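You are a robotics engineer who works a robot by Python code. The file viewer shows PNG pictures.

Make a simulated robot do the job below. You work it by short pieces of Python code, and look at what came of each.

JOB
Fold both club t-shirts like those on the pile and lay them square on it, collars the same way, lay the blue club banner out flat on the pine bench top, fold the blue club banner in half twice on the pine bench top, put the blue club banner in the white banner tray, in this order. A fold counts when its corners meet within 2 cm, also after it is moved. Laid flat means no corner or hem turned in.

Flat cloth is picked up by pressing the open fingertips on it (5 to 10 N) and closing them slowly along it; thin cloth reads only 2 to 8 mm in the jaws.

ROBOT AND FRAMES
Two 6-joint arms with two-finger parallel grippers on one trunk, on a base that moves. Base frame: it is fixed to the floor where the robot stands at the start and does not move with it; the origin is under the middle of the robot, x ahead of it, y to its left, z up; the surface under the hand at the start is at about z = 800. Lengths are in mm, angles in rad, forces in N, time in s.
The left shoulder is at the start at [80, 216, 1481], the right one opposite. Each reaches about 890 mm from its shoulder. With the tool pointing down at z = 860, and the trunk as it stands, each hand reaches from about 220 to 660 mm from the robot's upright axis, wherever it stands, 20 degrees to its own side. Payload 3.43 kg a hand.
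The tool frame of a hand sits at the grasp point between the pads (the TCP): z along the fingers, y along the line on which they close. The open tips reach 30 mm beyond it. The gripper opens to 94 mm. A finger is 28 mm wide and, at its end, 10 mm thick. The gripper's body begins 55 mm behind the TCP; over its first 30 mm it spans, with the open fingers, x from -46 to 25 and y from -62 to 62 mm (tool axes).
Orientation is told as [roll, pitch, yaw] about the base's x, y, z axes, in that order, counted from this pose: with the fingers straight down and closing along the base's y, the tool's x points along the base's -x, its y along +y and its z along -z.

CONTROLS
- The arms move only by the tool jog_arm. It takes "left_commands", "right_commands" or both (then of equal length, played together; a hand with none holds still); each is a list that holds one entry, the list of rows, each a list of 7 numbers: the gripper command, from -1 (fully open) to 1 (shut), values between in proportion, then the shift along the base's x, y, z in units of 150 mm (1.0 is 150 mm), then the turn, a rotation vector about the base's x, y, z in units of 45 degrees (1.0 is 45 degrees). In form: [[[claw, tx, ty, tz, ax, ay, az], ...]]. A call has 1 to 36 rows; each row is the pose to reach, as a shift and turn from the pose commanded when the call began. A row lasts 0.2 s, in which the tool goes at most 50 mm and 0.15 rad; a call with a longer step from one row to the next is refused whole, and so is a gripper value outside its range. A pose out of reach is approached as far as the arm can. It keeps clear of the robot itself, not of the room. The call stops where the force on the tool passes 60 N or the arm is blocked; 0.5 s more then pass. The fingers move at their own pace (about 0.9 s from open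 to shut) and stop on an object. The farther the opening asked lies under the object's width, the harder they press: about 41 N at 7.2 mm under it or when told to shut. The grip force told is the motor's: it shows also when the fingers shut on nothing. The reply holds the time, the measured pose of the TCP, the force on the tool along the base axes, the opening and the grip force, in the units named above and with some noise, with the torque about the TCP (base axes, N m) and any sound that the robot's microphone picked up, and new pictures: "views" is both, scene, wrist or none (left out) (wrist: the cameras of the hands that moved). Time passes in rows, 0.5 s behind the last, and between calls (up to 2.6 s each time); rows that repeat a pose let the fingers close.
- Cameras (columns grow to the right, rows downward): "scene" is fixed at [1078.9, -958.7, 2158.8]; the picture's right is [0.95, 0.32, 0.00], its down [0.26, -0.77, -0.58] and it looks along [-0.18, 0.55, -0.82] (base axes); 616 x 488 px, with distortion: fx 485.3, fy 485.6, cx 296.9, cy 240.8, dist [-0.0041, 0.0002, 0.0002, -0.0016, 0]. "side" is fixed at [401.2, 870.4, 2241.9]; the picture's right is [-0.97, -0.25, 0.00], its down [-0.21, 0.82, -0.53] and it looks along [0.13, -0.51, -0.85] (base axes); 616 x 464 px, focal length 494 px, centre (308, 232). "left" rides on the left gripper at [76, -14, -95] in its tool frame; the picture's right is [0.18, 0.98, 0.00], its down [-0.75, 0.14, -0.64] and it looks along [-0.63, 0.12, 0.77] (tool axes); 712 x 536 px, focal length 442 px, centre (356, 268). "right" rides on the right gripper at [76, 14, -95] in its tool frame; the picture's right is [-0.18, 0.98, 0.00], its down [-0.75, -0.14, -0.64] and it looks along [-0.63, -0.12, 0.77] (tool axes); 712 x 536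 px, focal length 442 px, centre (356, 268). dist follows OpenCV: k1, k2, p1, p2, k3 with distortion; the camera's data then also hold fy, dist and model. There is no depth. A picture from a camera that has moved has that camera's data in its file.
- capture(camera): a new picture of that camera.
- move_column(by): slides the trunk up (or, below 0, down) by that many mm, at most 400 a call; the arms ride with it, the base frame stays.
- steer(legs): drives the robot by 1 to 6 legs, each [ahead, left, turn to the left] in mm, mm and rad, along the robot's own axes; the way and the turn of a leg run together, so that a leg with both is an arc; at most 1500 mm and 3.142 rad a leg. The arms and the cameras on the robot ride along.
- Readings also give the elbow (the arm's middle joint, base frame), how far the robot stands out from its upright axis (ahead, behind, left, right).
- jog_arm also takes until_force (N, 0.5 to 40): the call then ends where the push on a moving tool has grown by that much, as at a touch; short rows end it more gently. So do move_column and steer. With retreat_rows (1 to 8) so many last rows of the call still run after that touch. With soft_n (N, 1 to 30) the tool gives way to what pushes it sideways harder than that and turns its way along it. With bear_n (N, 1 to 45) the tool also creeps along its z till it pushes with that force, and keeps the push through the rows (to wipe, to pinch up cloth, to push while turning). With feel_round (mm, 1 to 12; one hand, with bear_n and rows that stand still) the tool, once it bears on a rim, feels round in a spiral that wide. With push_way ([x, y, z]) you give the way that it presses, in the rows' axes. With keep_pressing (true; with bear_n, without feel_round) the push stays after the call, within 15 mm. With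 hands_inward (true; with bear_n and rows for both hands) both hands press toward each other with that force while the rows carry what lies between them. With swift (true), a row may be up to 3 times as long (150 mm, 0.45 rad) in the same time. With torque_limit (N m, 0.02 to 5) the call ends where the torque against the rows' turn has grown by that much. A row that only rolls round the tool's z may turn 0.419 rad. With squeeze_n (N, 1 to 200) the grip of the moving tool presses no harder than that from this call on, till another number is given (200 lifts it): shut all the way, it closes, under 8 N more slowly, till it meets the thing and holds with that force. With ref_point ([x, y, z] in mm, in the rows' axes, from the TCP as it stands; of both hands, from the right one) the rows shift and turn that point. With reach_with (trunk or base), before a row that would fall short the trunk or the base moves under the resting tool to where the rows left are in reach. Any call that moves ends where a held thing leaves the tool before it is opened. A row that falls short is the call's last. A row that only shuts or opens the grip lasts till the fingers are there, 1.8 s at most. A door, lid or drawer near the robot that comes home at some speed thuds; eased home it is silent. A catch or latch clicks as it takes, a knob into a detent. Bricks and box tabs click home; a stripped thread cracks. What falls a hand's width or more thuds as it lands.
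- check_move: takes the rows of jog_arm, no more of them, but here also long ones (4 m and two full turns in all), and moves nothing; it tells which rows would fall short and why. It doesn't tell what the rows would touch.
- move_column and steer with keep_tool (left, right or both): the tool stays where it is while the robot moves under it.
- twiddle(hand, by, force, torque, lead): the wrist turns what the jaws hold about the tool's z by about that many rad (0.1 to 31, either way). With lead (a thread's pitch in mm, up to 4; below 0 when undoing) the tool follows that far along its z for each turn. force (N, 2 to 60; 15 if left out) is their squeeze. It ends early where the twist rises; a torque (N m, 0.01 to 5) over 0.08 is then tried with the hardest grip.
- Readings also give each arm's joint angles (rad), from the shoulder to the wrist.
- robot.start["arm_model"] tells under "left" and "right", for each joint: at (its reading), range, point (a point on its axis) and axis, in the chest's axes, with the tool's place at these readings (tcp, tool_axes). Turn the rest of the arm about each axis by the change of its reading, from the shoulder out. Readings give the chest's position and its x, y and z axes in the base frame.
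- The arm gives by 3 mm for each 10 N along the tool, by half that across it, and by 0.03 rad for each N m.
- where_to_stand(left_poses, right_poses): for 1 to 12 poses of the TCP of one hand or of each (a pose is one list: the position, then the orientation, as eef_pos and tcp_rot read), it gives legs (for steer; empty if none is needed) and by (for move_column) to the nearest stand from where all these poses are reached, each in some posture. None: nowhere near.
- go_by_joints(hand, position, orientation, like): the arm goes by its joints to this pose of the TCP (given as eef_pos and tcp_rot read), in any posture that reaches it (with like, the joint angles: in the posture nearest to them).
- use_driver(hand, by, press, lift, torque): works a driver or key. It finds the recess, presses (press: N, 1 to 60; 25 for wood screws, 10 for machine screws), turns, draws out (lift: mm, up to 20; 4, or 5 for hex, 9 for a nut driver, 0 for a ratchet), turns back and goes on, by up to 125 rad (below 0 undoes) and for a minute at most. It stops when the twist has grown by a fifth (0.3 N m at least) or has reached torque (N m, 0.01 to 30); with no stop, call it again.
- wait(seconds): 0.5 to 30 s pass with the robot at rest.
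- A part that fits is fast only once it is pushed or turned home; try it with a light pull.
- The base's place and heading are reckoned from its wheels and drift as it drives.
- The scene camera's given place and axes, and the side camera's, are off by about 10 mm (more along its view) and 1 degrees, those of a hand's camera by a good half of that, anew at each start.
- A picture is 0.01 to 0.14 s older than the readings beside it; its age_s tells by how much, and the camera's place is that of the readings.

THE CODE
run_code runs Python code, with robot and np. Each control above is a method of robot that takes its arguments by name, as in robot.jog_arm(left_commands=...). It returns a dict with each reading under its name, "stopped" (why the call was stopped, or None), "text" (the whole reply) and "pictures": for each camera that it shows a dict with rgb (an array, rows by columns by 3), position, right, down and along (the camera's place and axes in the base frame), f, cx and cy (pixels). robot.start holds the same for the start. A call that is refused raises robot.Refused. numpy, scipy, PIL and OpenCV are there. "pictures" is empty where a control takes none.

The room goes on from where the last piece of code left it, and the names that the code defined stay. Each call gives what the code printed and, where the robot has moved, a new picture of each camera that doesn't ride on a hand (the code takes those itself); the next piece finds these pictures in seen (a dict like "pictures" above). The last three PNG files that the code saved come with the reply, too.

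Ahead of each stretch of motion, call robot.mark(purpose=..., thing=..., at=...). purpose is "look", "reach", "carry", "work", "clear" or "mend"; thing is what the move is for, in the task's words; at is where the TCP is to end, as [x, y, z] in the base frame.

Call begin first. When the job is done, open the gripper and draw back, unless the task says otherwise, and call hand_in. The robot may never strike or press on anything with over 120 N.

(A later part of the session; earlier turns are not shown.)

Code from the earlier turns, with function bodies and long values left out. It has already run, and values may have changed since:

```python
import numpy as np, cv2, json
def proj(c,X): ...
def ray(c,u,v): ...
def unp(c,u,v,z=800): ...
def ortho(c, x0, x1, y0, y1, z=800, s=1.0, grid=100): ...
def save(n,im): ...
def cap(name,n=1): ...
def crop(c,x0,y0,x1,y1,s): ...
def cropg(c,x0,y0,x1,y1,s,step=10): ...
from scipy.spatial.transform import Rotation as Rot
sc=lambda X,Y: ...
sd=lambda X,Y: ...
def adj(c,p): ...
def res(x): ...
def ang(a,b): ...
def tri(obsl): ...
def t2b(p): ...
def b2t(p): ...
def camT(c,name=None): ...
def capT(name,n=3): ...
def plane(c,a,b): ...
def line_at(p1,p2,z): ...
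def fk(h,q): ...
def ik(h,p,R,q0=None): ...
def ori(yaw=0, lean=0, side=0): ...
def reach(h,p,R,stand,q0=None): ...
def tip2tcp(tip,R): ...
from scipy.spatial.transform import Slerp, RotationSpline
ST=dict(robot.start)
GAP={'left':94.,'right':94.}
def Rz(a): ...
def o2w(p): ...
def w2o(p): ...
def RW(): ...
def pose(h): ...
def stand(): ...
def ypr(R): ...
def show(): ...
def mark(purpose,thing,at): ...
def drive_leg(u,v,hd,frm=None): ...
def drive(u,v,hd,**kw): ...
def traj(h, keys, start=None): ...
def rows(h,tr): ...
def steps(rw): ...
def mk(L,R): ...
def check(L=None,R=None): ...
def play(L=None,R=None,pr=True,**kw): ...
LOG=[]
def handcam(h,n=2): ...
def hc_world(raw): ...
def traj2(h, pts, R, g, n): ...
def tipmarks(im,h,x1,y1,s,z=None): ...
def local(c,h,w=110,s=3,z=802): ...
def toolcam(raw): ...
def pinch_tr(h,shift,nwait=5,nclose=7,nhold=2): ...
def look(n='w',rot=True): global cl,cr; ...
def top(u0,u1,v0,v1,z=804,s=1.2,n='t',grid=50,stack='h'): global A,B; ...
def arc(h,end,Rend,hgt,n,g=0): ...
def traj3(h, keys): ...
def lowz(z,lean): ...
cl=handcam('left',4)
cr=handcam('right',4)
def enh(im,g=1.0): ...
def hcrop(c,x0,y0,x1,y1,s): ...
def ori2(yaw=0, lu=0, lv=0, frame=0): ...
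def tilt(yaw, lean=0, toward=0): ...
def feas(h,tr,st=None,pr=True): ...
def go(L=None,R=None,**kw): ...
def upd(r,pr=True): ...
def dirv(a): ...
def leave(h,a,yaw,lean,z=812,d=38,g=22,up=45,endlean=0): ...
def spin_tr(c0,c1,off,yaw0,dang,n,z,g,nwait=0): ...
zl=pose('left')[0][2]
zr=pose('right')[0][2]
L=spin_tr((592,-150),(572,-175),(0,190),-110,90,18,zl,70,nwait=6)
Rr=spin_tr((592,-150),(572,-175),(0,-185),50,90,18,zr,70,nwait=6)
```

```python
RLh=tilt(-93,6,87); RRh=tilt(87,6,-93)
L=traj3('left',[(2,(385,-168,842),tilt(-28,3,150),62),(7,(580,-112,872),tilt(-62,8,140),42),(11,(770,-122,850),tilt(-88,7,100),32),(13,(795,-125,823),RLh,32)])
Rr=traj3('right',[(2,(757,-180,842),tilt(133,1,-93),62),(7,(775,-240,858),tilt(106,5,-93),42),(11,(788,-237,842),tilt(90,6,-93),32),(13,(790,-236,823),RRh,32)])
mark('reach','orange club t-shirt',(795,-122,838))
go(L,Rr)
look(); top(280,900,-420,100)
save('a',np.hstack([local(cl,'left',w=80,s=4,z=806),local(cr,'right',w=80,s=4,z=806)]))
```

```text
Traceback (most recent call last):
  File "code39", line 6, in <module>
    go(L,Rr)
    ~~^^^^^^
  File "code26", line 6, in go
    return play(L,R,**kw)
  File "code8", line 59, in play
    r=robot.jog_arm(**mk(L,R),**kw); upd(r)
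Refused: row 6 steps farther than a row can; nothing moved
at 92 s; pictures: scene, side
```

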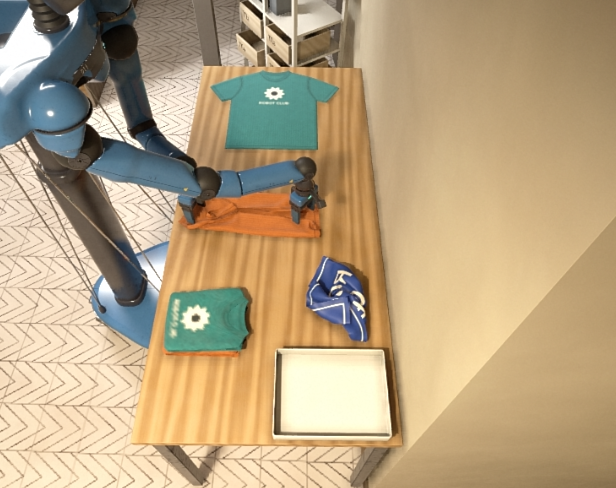

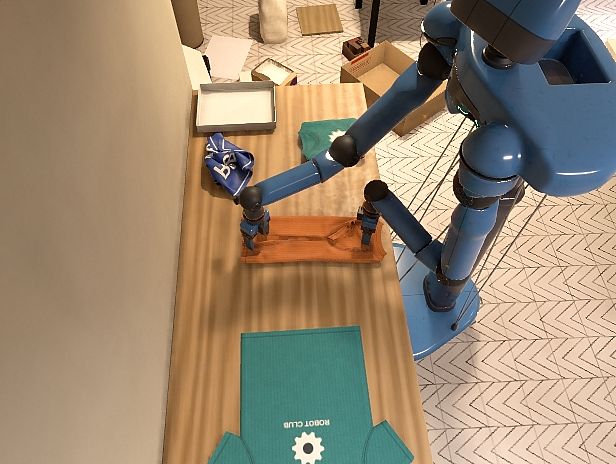

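```python
def retime(L,R):
    trs={h:t for h,t in(('left',L),('right',R)) if t is not None}; n=len(next(iter(trs.values()))); f=np.ones(n); full={}
    for h,t in trs.items():
        p0,Rs=pose(h); t=[(p0,Rs,GAP[h])]+list(t); full[h]=t
        c=np.array([np.asarray(p)-30*Rm[:,2] for p,Rm,g in t]); Q=Rot.from_matrix(np.array([a[1] for a in t]))
        f=np.maximum(f,np.maximum(np.linalg.norm(np.diff(c,axis=0),axis=1)/48,(Q[1:]*Q[:-1].inv()).magnitude()/0.144))
    if f.max()<=1: return L,R
    T=np.r_[0,np.cumsum(f)]; m=int(np.ceil(T[-1])); tt=np.minimum(np.arange(1,m+1)*T[-1]/m,T[-1]); out={}
    for h,t in full.items():
        Pp=np.array([a[0] for a in t],float); Q=Slerp(T,Rot.from_matrix(np.array([a[1] for a in t])))(tt).as_matrix(); G=np.interp(tt,T,[a[2] for a in t])
        out[h]=[(np.array([np.interp(x,T,Pp[:,k]) for k in range(3)]),Q[i],G[i]) for i,x in enumerate(tt)]
    return out.get('left'),out.get('right')
def go(L=None,R=None,**kw):
    L,R=retime(L,R); k=mk(L,R); r=robot.check_move(**k)
    if 'every row is in reach' not in r['text']: raise RuntimeError(r['text'])
    return play(L,R,**kw)
go(L,Rr)
look(); top(280,900,-420,100)
save('a',np.hstack([local(cl,'left',w=80,s=4,z=806),local(cr,'right',w=80,s=4,z=806)]))
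```

```text
left tip [ 795.8 -124.8  821.5] ori [-93.3   5.6  -0.2] gap 31.0 grip 0.2 F [ 2.6 -1.  -1.9] q [-0.23  0.81  0.    0.68  0.1  -1.48 -1.4 ]
right tip [ 789.9 -235.8  821.5] ori [86.9  5.9  0. ] gap 30.7 grip 0.1 F [ 1.  -0.3  0. ] q [-0.23  0.76  0.    0.78  0.1  -1.51 -1.29]
t 95.4 stand [ 130.8 -177.    -0.2 1340.5] stopped None
at 95 s; pictures: scene, side, w.png, t.png, a.png
```

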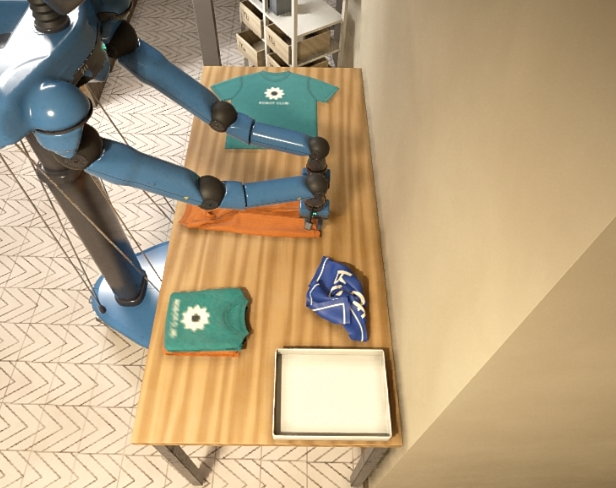

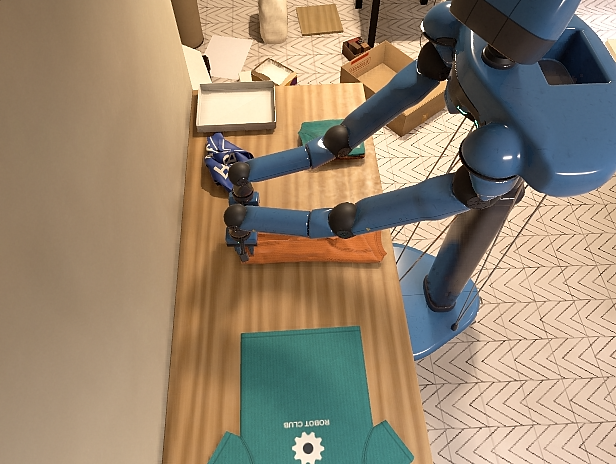

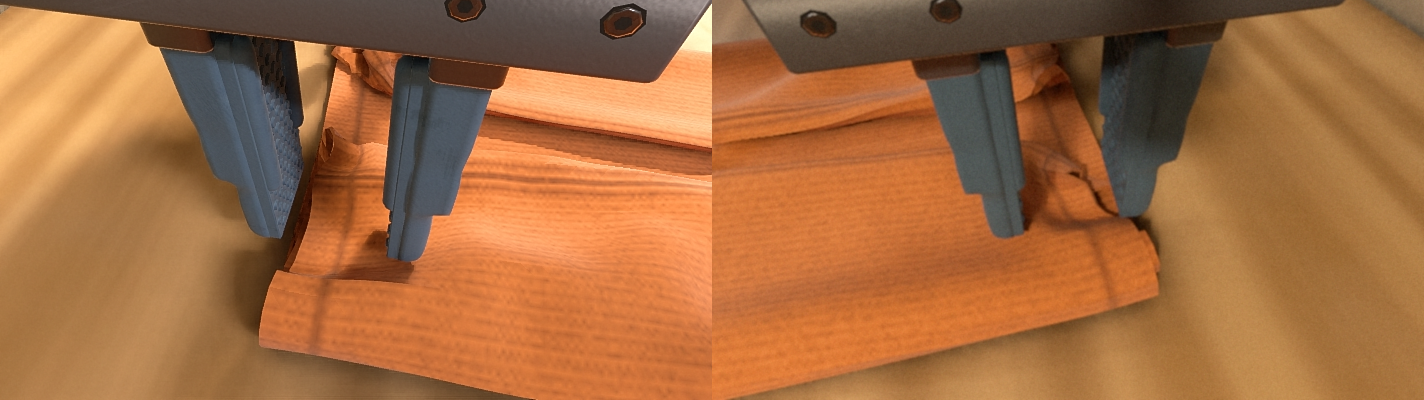

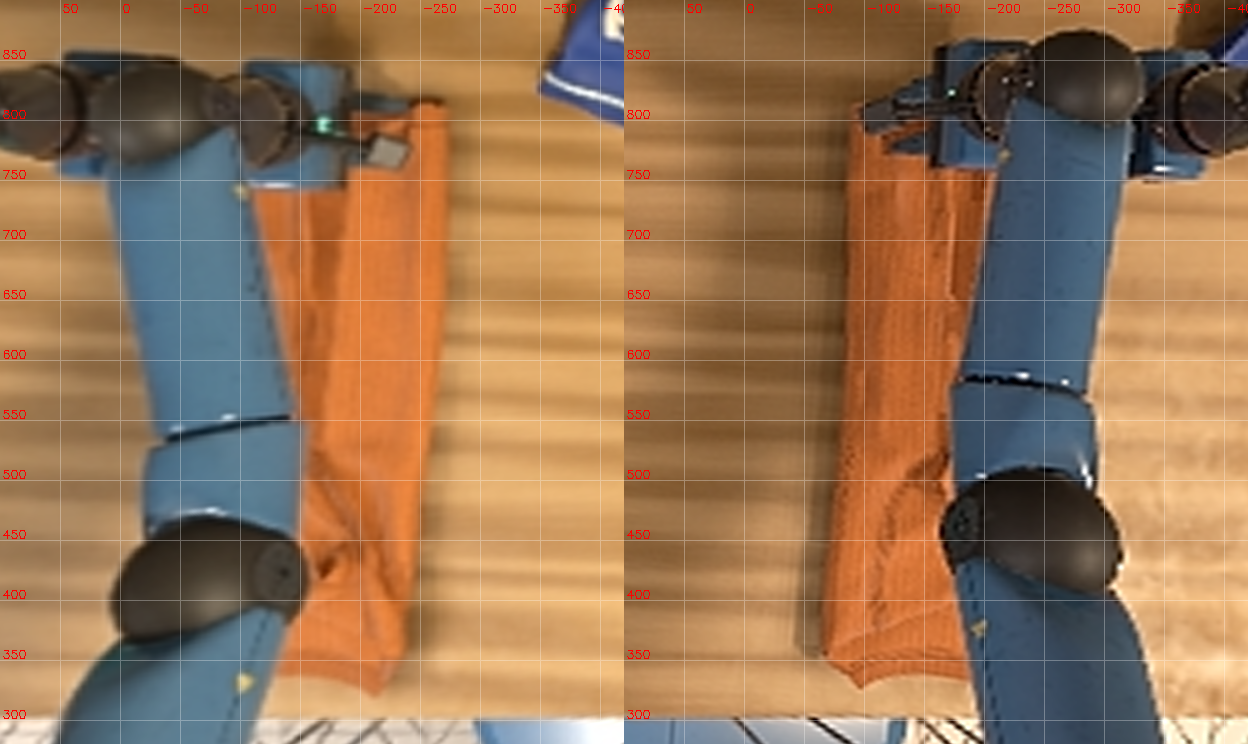

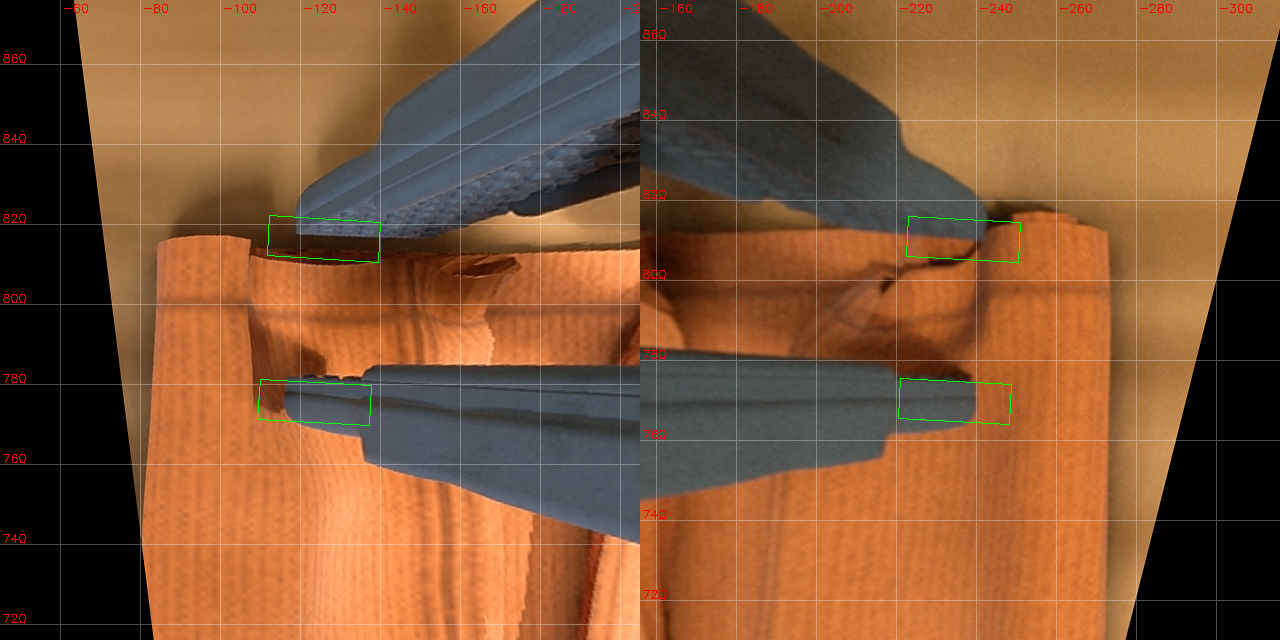

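```python
play(traj3('left',[(2,(791.5,-124,811),None,None)]),traj3('right',[(2,(792,-236,811),None,None)]),pr=False)
play(pinch_tr('left',13*dirv(177),nwait=4,nclose=5),pinch_tr('right',13*dirv(177),nwait=4,nclose=5),bear_n=8)
look('w0')
def lean2(yaw,a,ta,b,tb):
    return Rot.from_rotvec(np.radians(b)*np.array([-np.sin(np.radians(tb)),np.cos(np.radians(tb)),0])).as_matrix()@tilt(yaw,a,ta)
def hf(h,pts):
    yaw,ta=(-93,87) if h=='left' else (87,-93)
    return traj3(h,[(n,p,lean2(yaw,6,ta,l,177),0) for n,p,l in pts])
L=hf('left',[(5,(690,-119,890),12),(10,(582,-113,978),26),(15,(470,-107,905),22),(20,(380,-102,830),15)])
Rr=hf('right',[(5,(687,-231,890),12),(10,(577,-225,978),26),(15,(465,-219,905),22),(20,(374,-214,830),15)])
if min(ST['left_finger_gap'],ST['right_finger_gap'])>2.4:
    mark('work','orange club t-shirt',(372,-99,859))
    go(L,Rr)
    look(); top(280,700,-420,100,s=1.5)
```

```text
| left_mean force: [3.25, -0.38, 7.42] | right_mean force: [1.74, 0.53, 7.77]
left tip [ 780.9 -125.4  804.4] ori [-93.3   5.6   0. ] gap 3.0 grip 9.0 F [ 2.4 -1.1 10. ] q [-0.24  0.75  0.    0.74  0.1  -1.47 -1.4 ]
right tip [ 781.1 -233.7  805.4] ori [86.9  5.9 -0.1] gap 3.6 grip 9.0 F [ 1.9 -0.2  7.3] q [-0.24  0.73  0.    0.78  0.1  -1.48 -1.29]
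t 98.6 stand [ 130.9 -177.1   -0.2 1340.6] stopped None
left tip [ 377.4 -101.5  824.3] ori [-94.8   6.1  14.6] gap 2.6 grip 7.7 F [ 2.9 -0.2  0.2] q [-0.8  -0.57  0.    2.37 -0.09 -1.54 -0.85]
right tip [ 372.4 -214.8  825.2] ori [ 88.6   6.1 -14.9] gap 3.3 grip 7.3 F [1.6 0.4 1.1] q [-1.   -0.47  0.    2.31 -0.17 -1.62 -0.56]
t 103.2 stand [ 130.9 -177.1   -0.2 1340.5] stopped None
at 104 s; pictures: scene, side, w0.png, w.png, t.png
```

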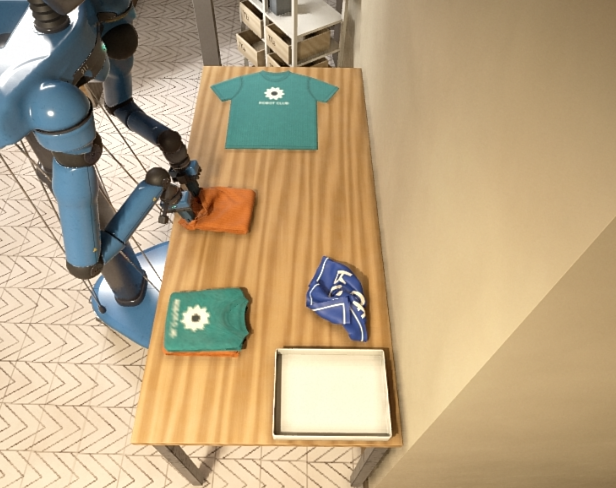

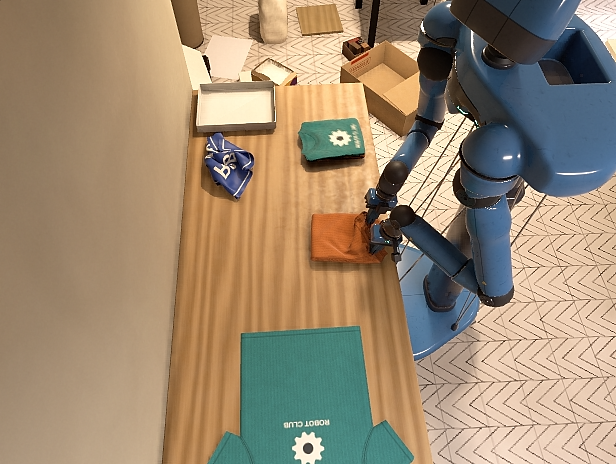

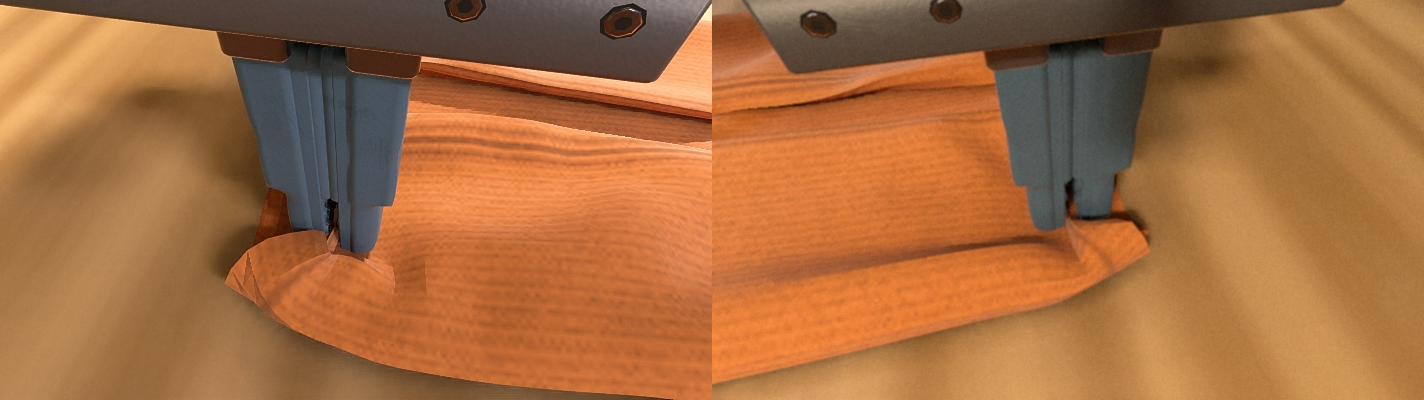

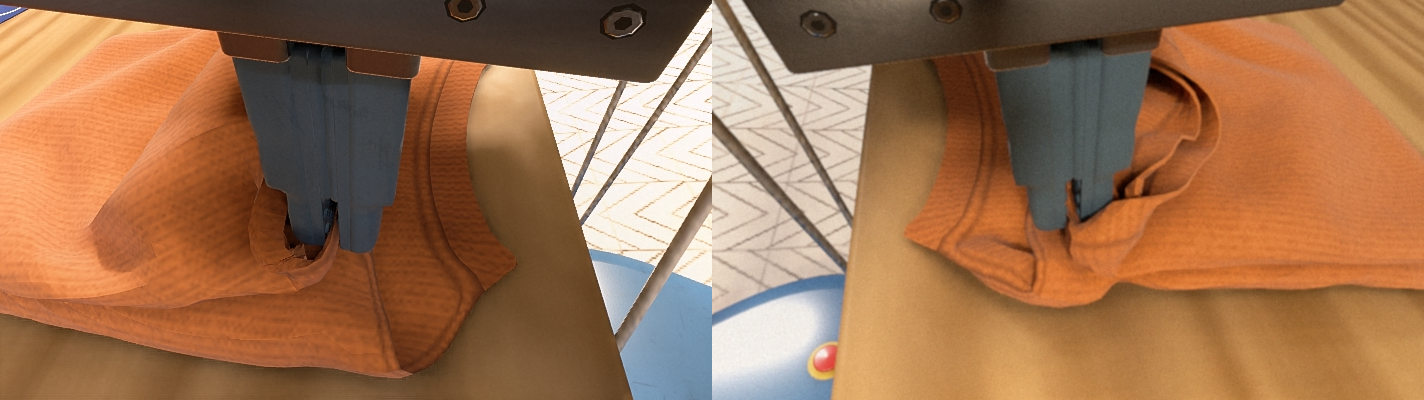

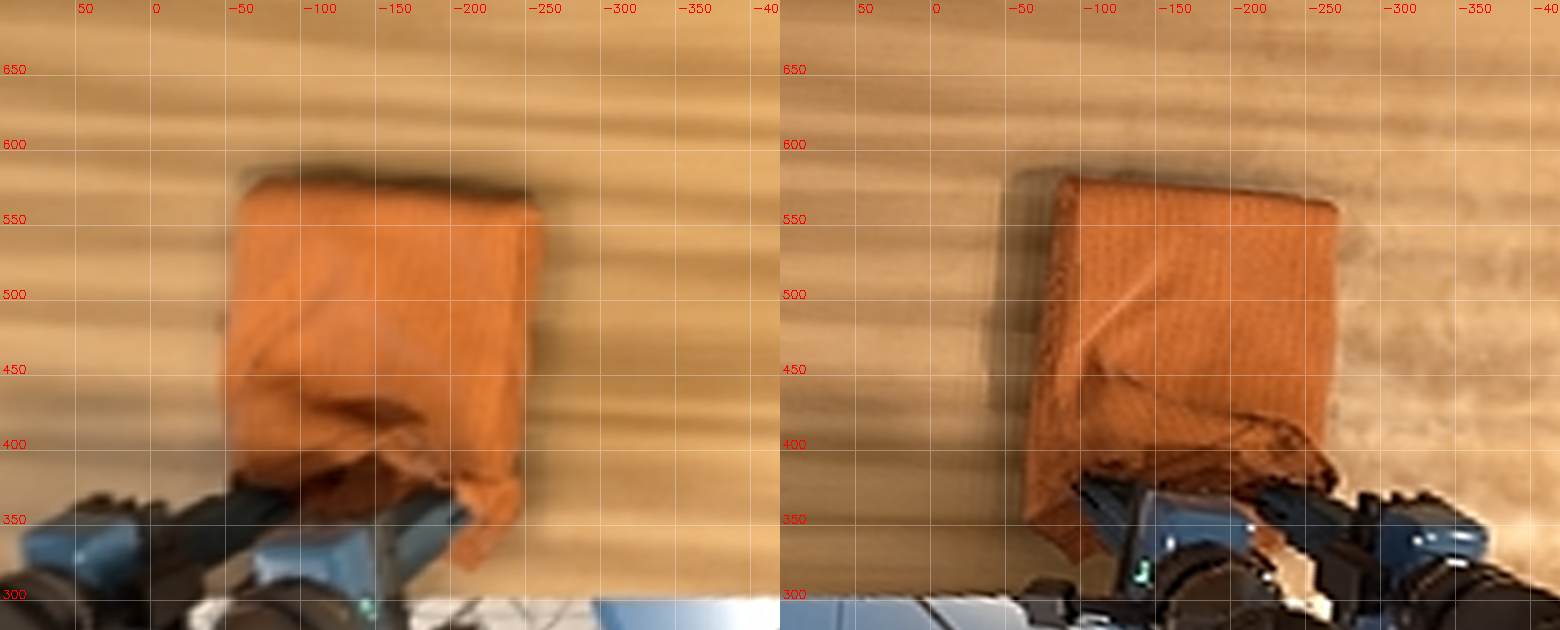

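```python
cl=handcam('left',3); cr=handcam('right',3); A=capT('scene',6); B=capT('side',6)
save('a',np.vstack([hcrop(cl,180,0,700,380,2),hcrop(cr,100,0,620,380,2)]))
save('b',np.hstack([hcrop(A,165,165,265,245,7)[::-1,::-1],hcrop(B,305,195,405,275,7)[::-1,::-1]]))
```

```text
at 106 s; pictures: a.png, b.png
```

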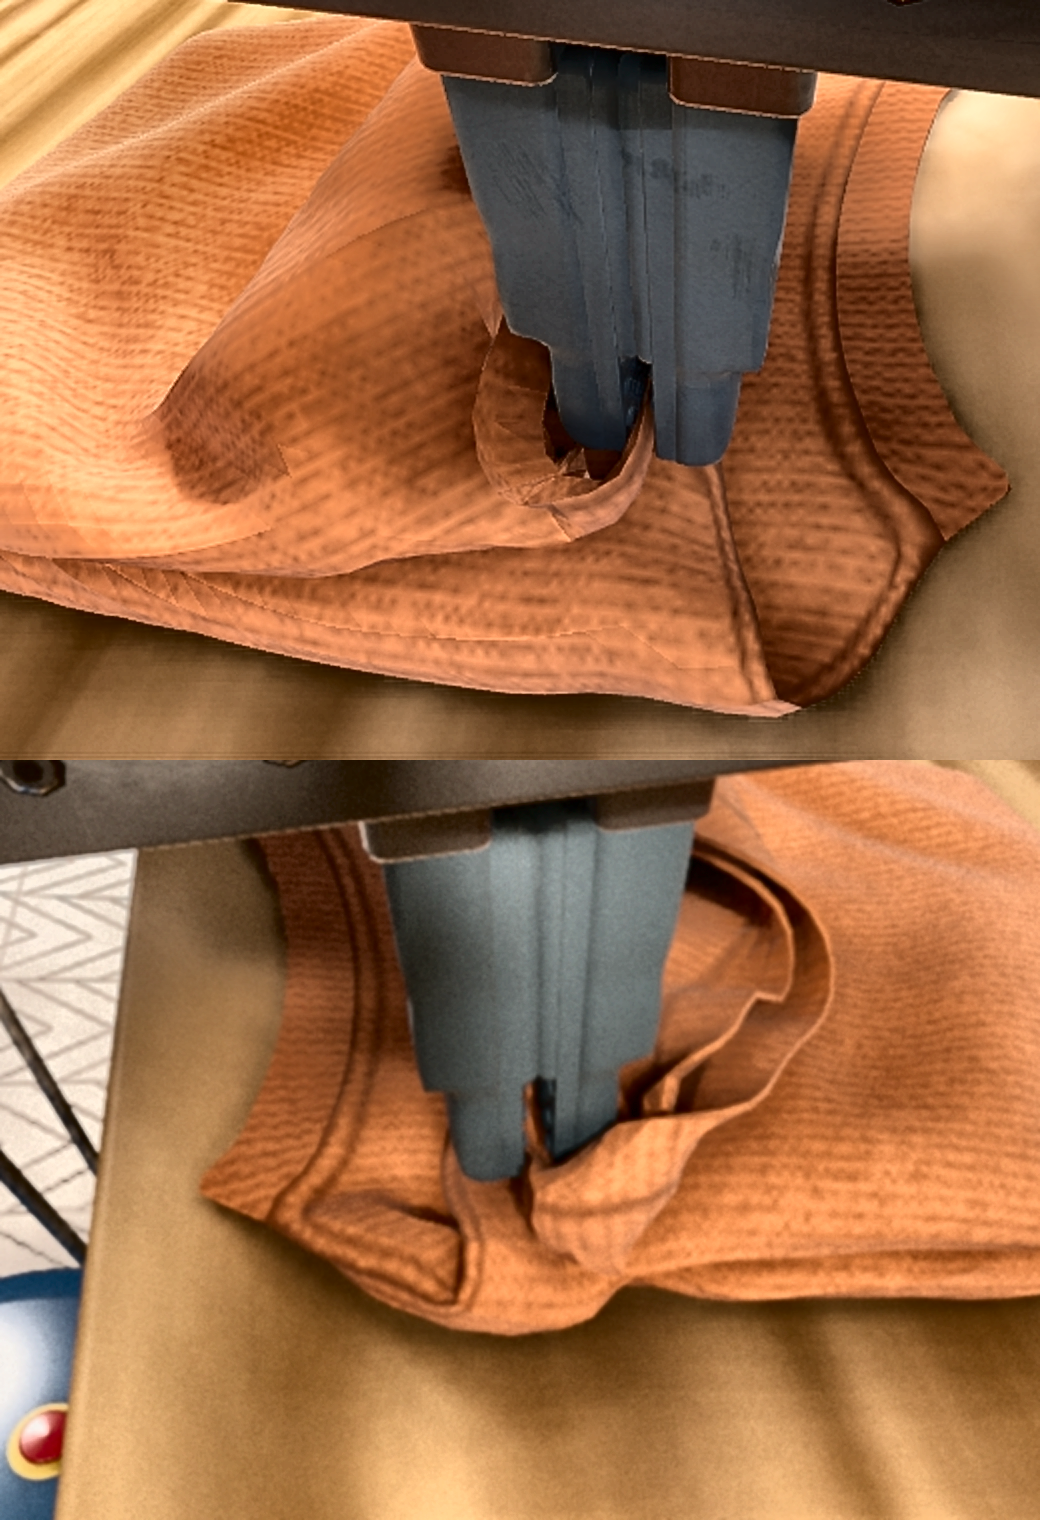

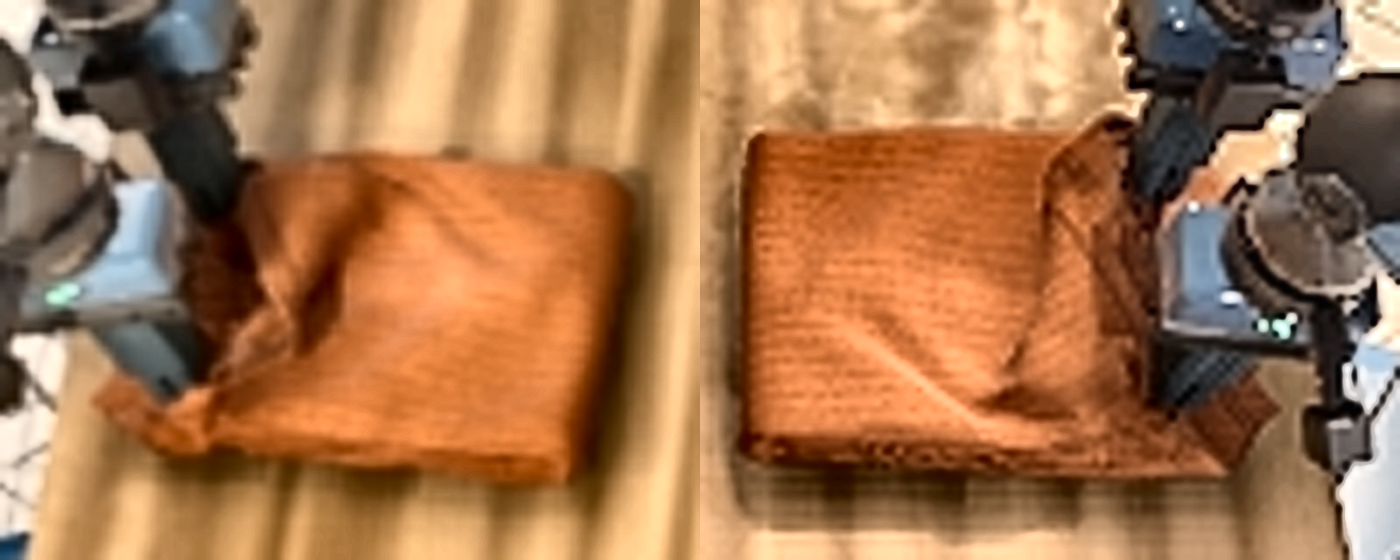

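```python
L=hf('left',[]) if False else None
def hf2(h,pts):
    yaw,ta=(-93,87) if h=='left' else (87,-93)
    return traj3(h,[(n,p,lean2(yaw,6,ta,l,177),g) for n,p,l,g in pts])
L=hf2('left',[(1,(376,-101.5,824.5),12,20),(2,(372,-101,824),8,20),(4,(354,-100,822),3,20),(7,(362,-100,868),3,34),(9,(392,-103,880),4,44)])
Rr=hf2('right',[(1,(371,-215,825.5),12,20),(2,(368,-214.5,826),8,20),(4,(352,-214,826),3,20),(7,(360,-214,868),3,34),(9,(392,-215,880),4,44)])
mark('mend','orange club t-shirt',(390,-100,910))
go(L,Rr)
look(); top(280,640,-330,0,z=825,s=2.2)
```

```text
left tip [ 391.9 -102.7  879.8] ori [-93.2   5.7   4.1] gap 43.9 grip 0.1 F [ 1.9 -0.1  0.6] q [-0.62 -0.36  0.    2.45  0.05 -1.97 -0.98]
right tip [ 391.5 -215.3  880.1] ori [87.6  5.8 -3.8] gap 44.2 grip 0.0 F [1.1 0.5 0.7] q [-0.76 -0.29  0.    2.4   0.03 -1.99 -0.75]
t 108.8 stand [ 130.9 -177.1   -0.2 1340.5] stopped None
at 109 s; pictures: scene, side, w.png, t.png
```

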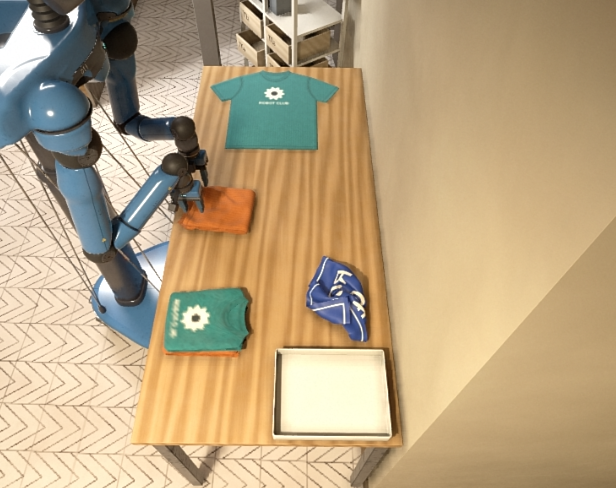

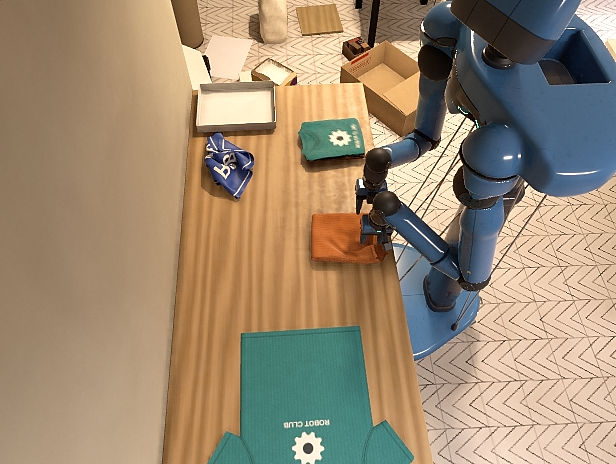

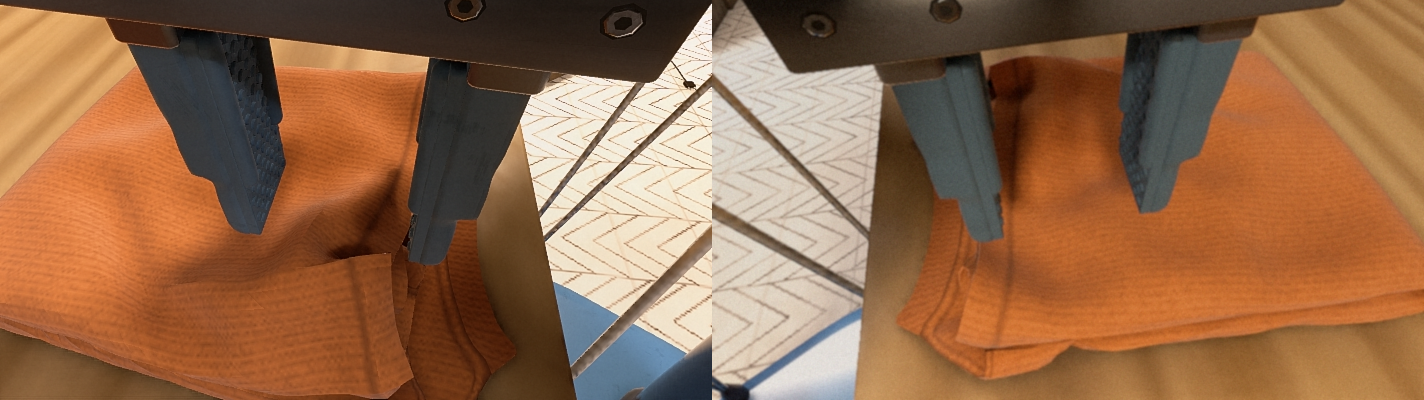

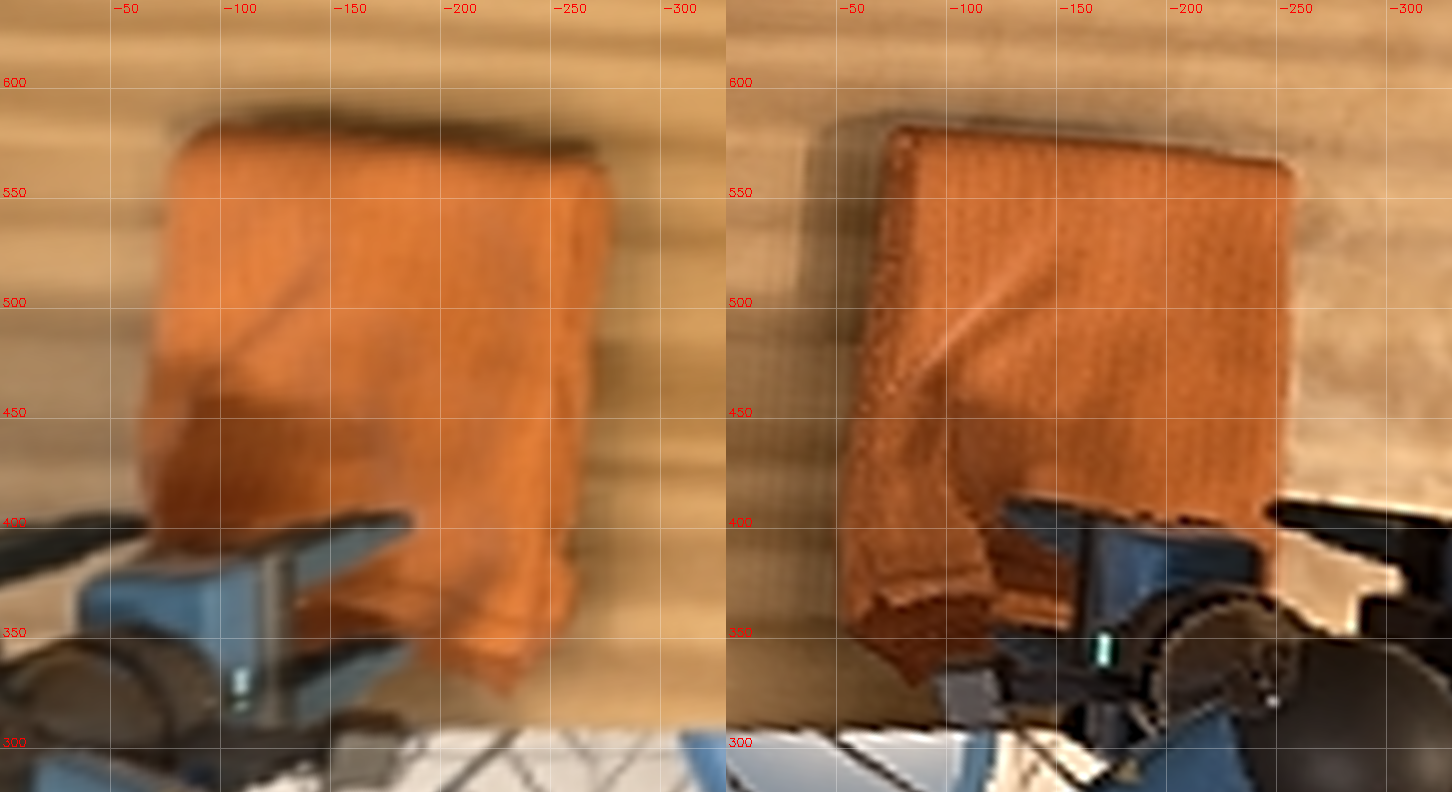

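```python
cl=handcam('left',3); cr=handcam('right',3)
save('a',np.hstack([enh(ortho(cl,300,500,-200,-20,z=820,s=4,grid=20)),enh(ortho(cr,300,500,-300,-120,z=820,s=4,grid=20))]))
save('b',np.vstack([hcrop(cl,150,0,700,330,2),hcrop(cr,60,0,610,330,2)]))
def px(c,flipped_xy): return (711-flipped_xy[0],399-flipped_xy[1])
def side_px(u,v,z): return proj(B,[u,v,z])
B=capT('side',4)
print('left hem peak',tri([(cl,px(cl,(391,253))),(B,side_px(580-(597-128)/2.2+3,-(993-726)/2.2,825))]))
print('left hem corner',tri([(cl,px(cl,(413,378))),(B,side_px(640-598/2.2,-(876-726)/2.2,825))]))
```

```text
left hem peak (array([377.14439866, -99.05524906, 860.8921087 ]), [3.9, 0.4])
left hem corner (array([366.82926792, -74.06877494, 815.09901815]), [2.7, 0.2])
at 109 s; pictures: a.png, b.png
```

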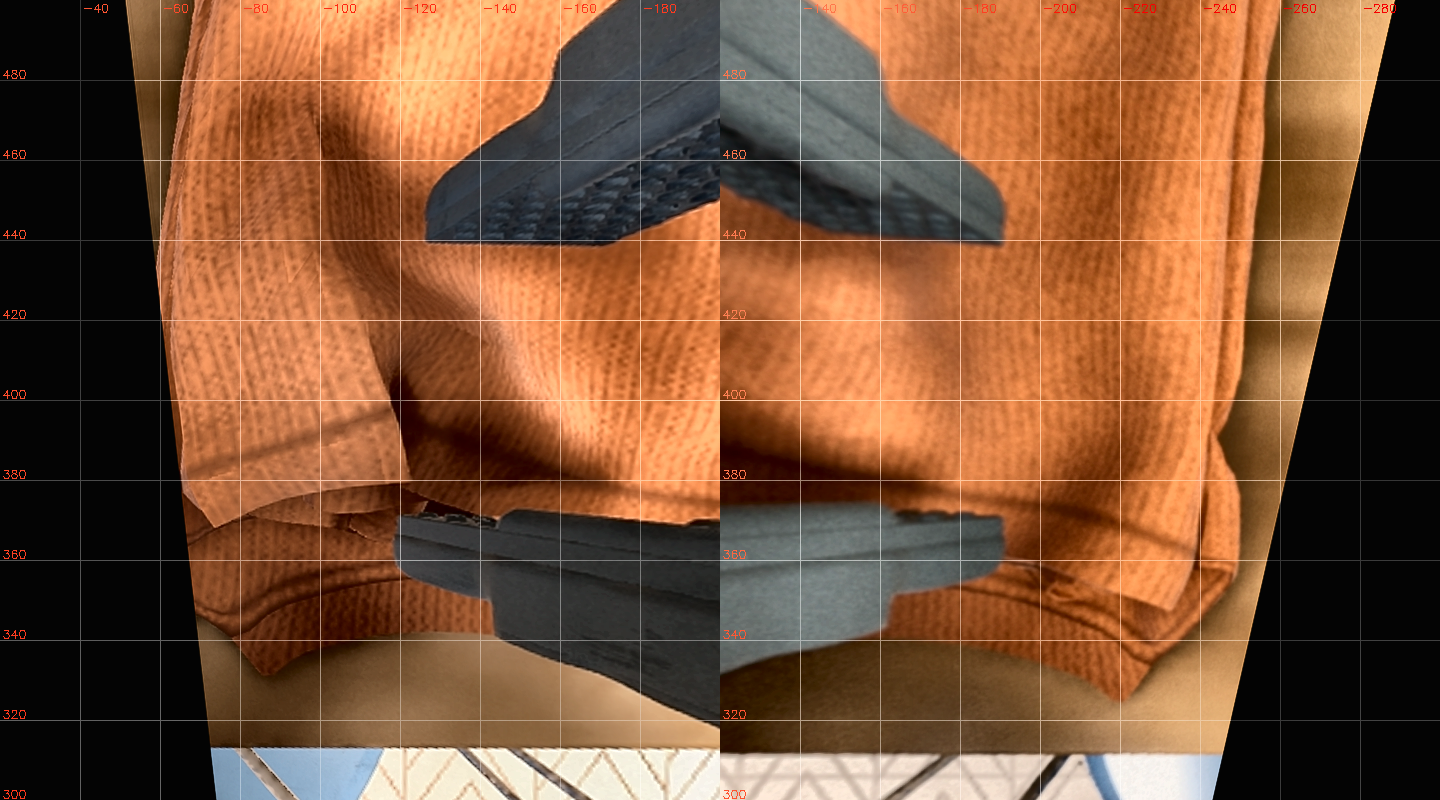

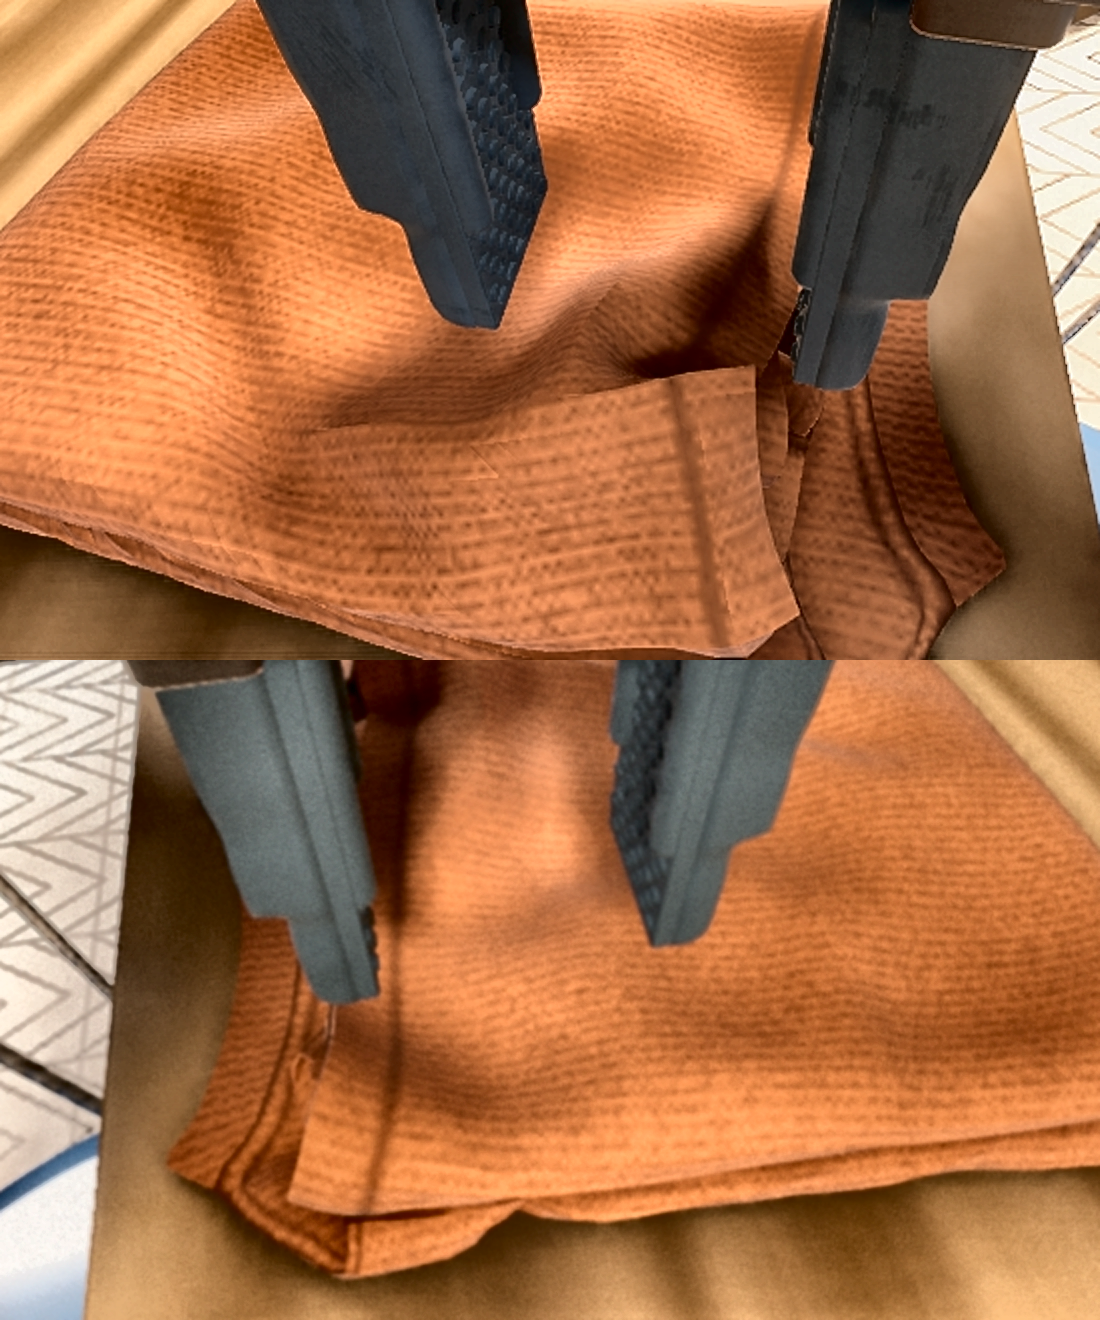

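```python
L=traj3('left',[(11,(388,-106,866),tilt(-4,10,130),36)])
Rr=traj3('right',[(11,(352,-238,848),lean2(87,8,-93,10,177),50)])
mark('mend','orange club t-shirt',(385,-104,862))
go(L,Rr)
look()
pk=None
save('a',np.hstack([local(cl,'left',w=80,s=4,z=838),local(cr,'right',w=80,s=4,z=810)]))
```

```text
left tip [ 388.4 -106.5  866.1] ori [-3.5  7.1 -7.4] gap 38.0 grip 0.0 F [ 2.1  0.8 -1.1] q [-0.64 -0.43  0.    2.44  0.04 -1.84  0.59]
right tip [ 352.7 -237.8  847.5] ori [ 88.3   7.8 -10.3] gap 50.2 grip 0.0 F [ 1.4  1.3 -1. ] q [-0.91 -0.54  0.    2.43 -0.07 -1.68 -0.63]
t 111.5 stand [ 130.8 -177.    -0.2 1340.5] stopped None
at 111 s; pictures: scene, side, w.png, a.png
```

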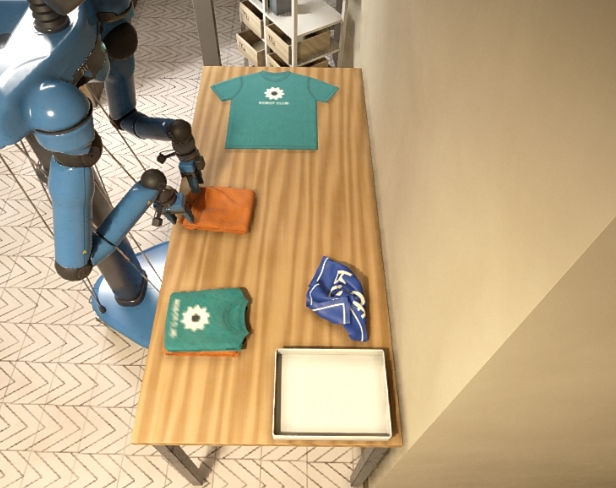

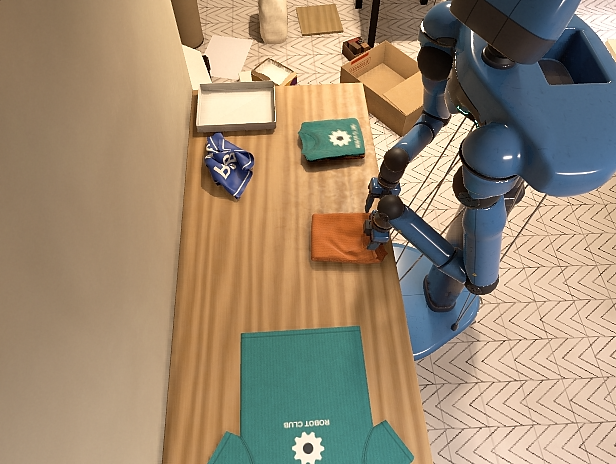

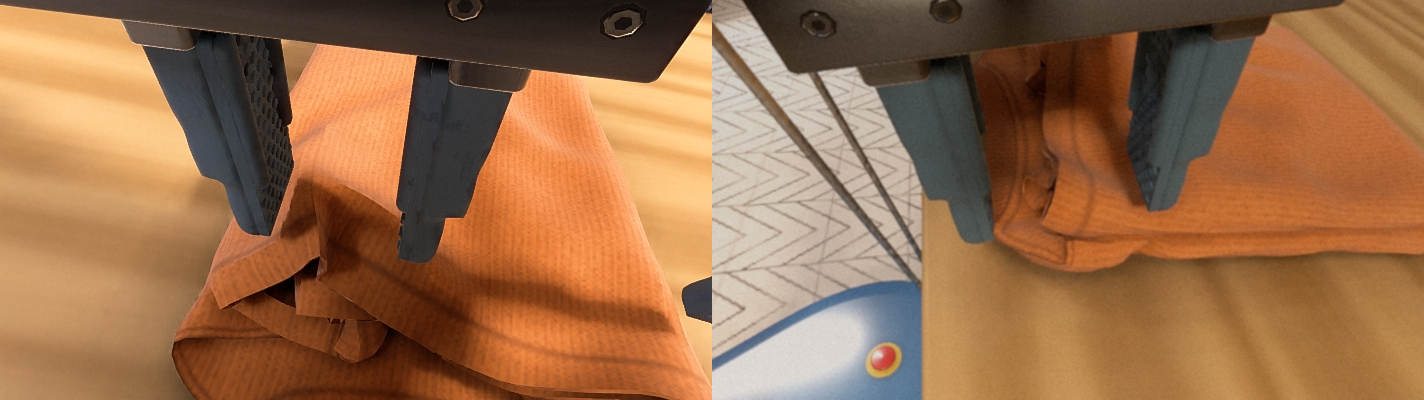

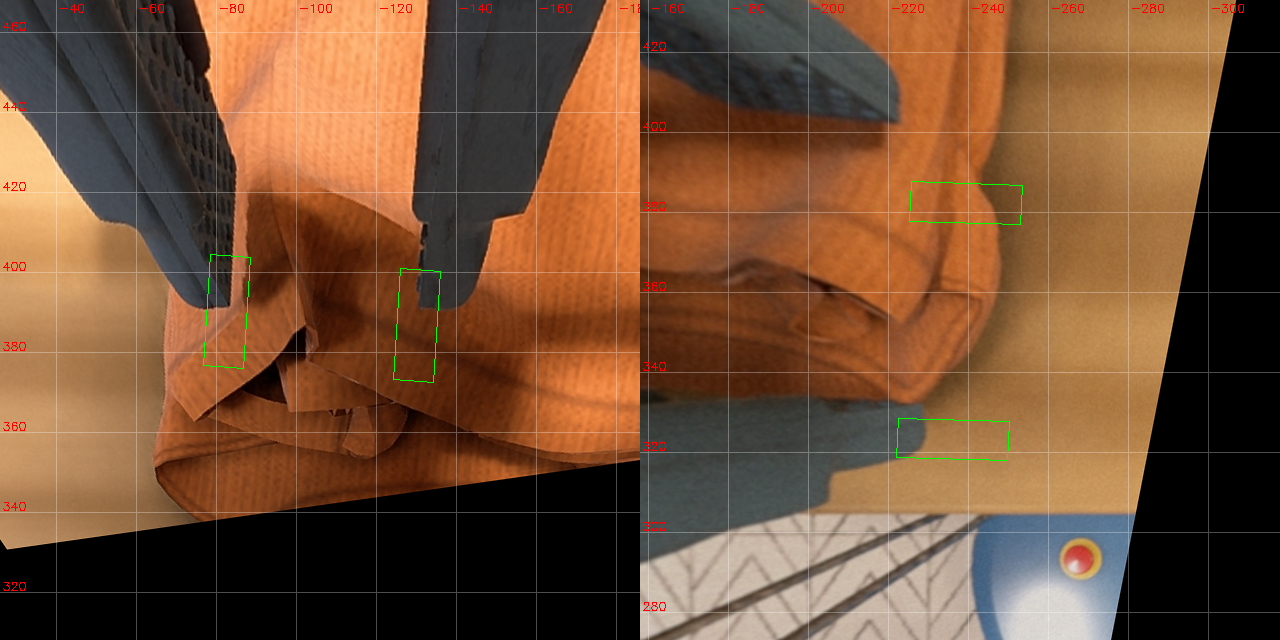

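```python
prev=[r for r in LOG if r['hand']=='left'][-2]
pk,e=tri([(hc_world(prev),px(None,(391,253))),(cl,px(None,(320,258)))]); print(pk,e)
assert 830<pk[2]<858
g0=np.array([pk[0]+10,pk[1]+2,pk[2]-13]); Rg=tilt(-4,6,130)
L=traj3('left',[(3,g0,Rg,30),(5,g0+[0,1,0],None,12),(6,g0+[0,2,0],None,0),(8,g0+[-1,2,1],None,0),(12,g0+[-22,12,0],None,0),(14,np.r_[g0[:2]+[-23,15],822],None,0),
   (15,np.r_[g0[:2]+[-23,17],821],None,22),(17,np.r_[g0[:2]+[-23,21],821],None,26),(20,np.r_[g0[:2]+[-20,24],858],tilt(-22,8,140),36),(27,(362,-74,852),lean2(-93,8,87,10,177),50)])
go(L,None)
look(); top(280,640,-330,0,z=820,s=2.2)
save('a',np.hstack([local(cl,'left',w=80,s=4,z=812),local(cr,'right',w=80,s=4,z=812)]))
```

```text
[ 377.57762888 -102.6026518   852.55695109] [0.1, 0.0]
left tip [361.9 -74.  852.3] ori [-94.4   7.6  10.4] gap 48.8 grip 0.0 F [ 2.  -0.6  0.6] q [-0.62 -0.62  0.    2.49  0.02 -1.64 -1.01]
right tip [ 352.5 -237.6  847.5] ori [ 88.3   7.8 -10.2] gap 50.2 grip 0.0 F [ 1.7  1.2 -1. ] q [-0.91 -0.54  0.    2.43 -0.06 -1.68 -0.63]
t 124.0 stand [ 130.8 -177.    -0.2 1340.5] stopped None
at 124 s; pictures: scene, side, w.png, t.png, a.png
```

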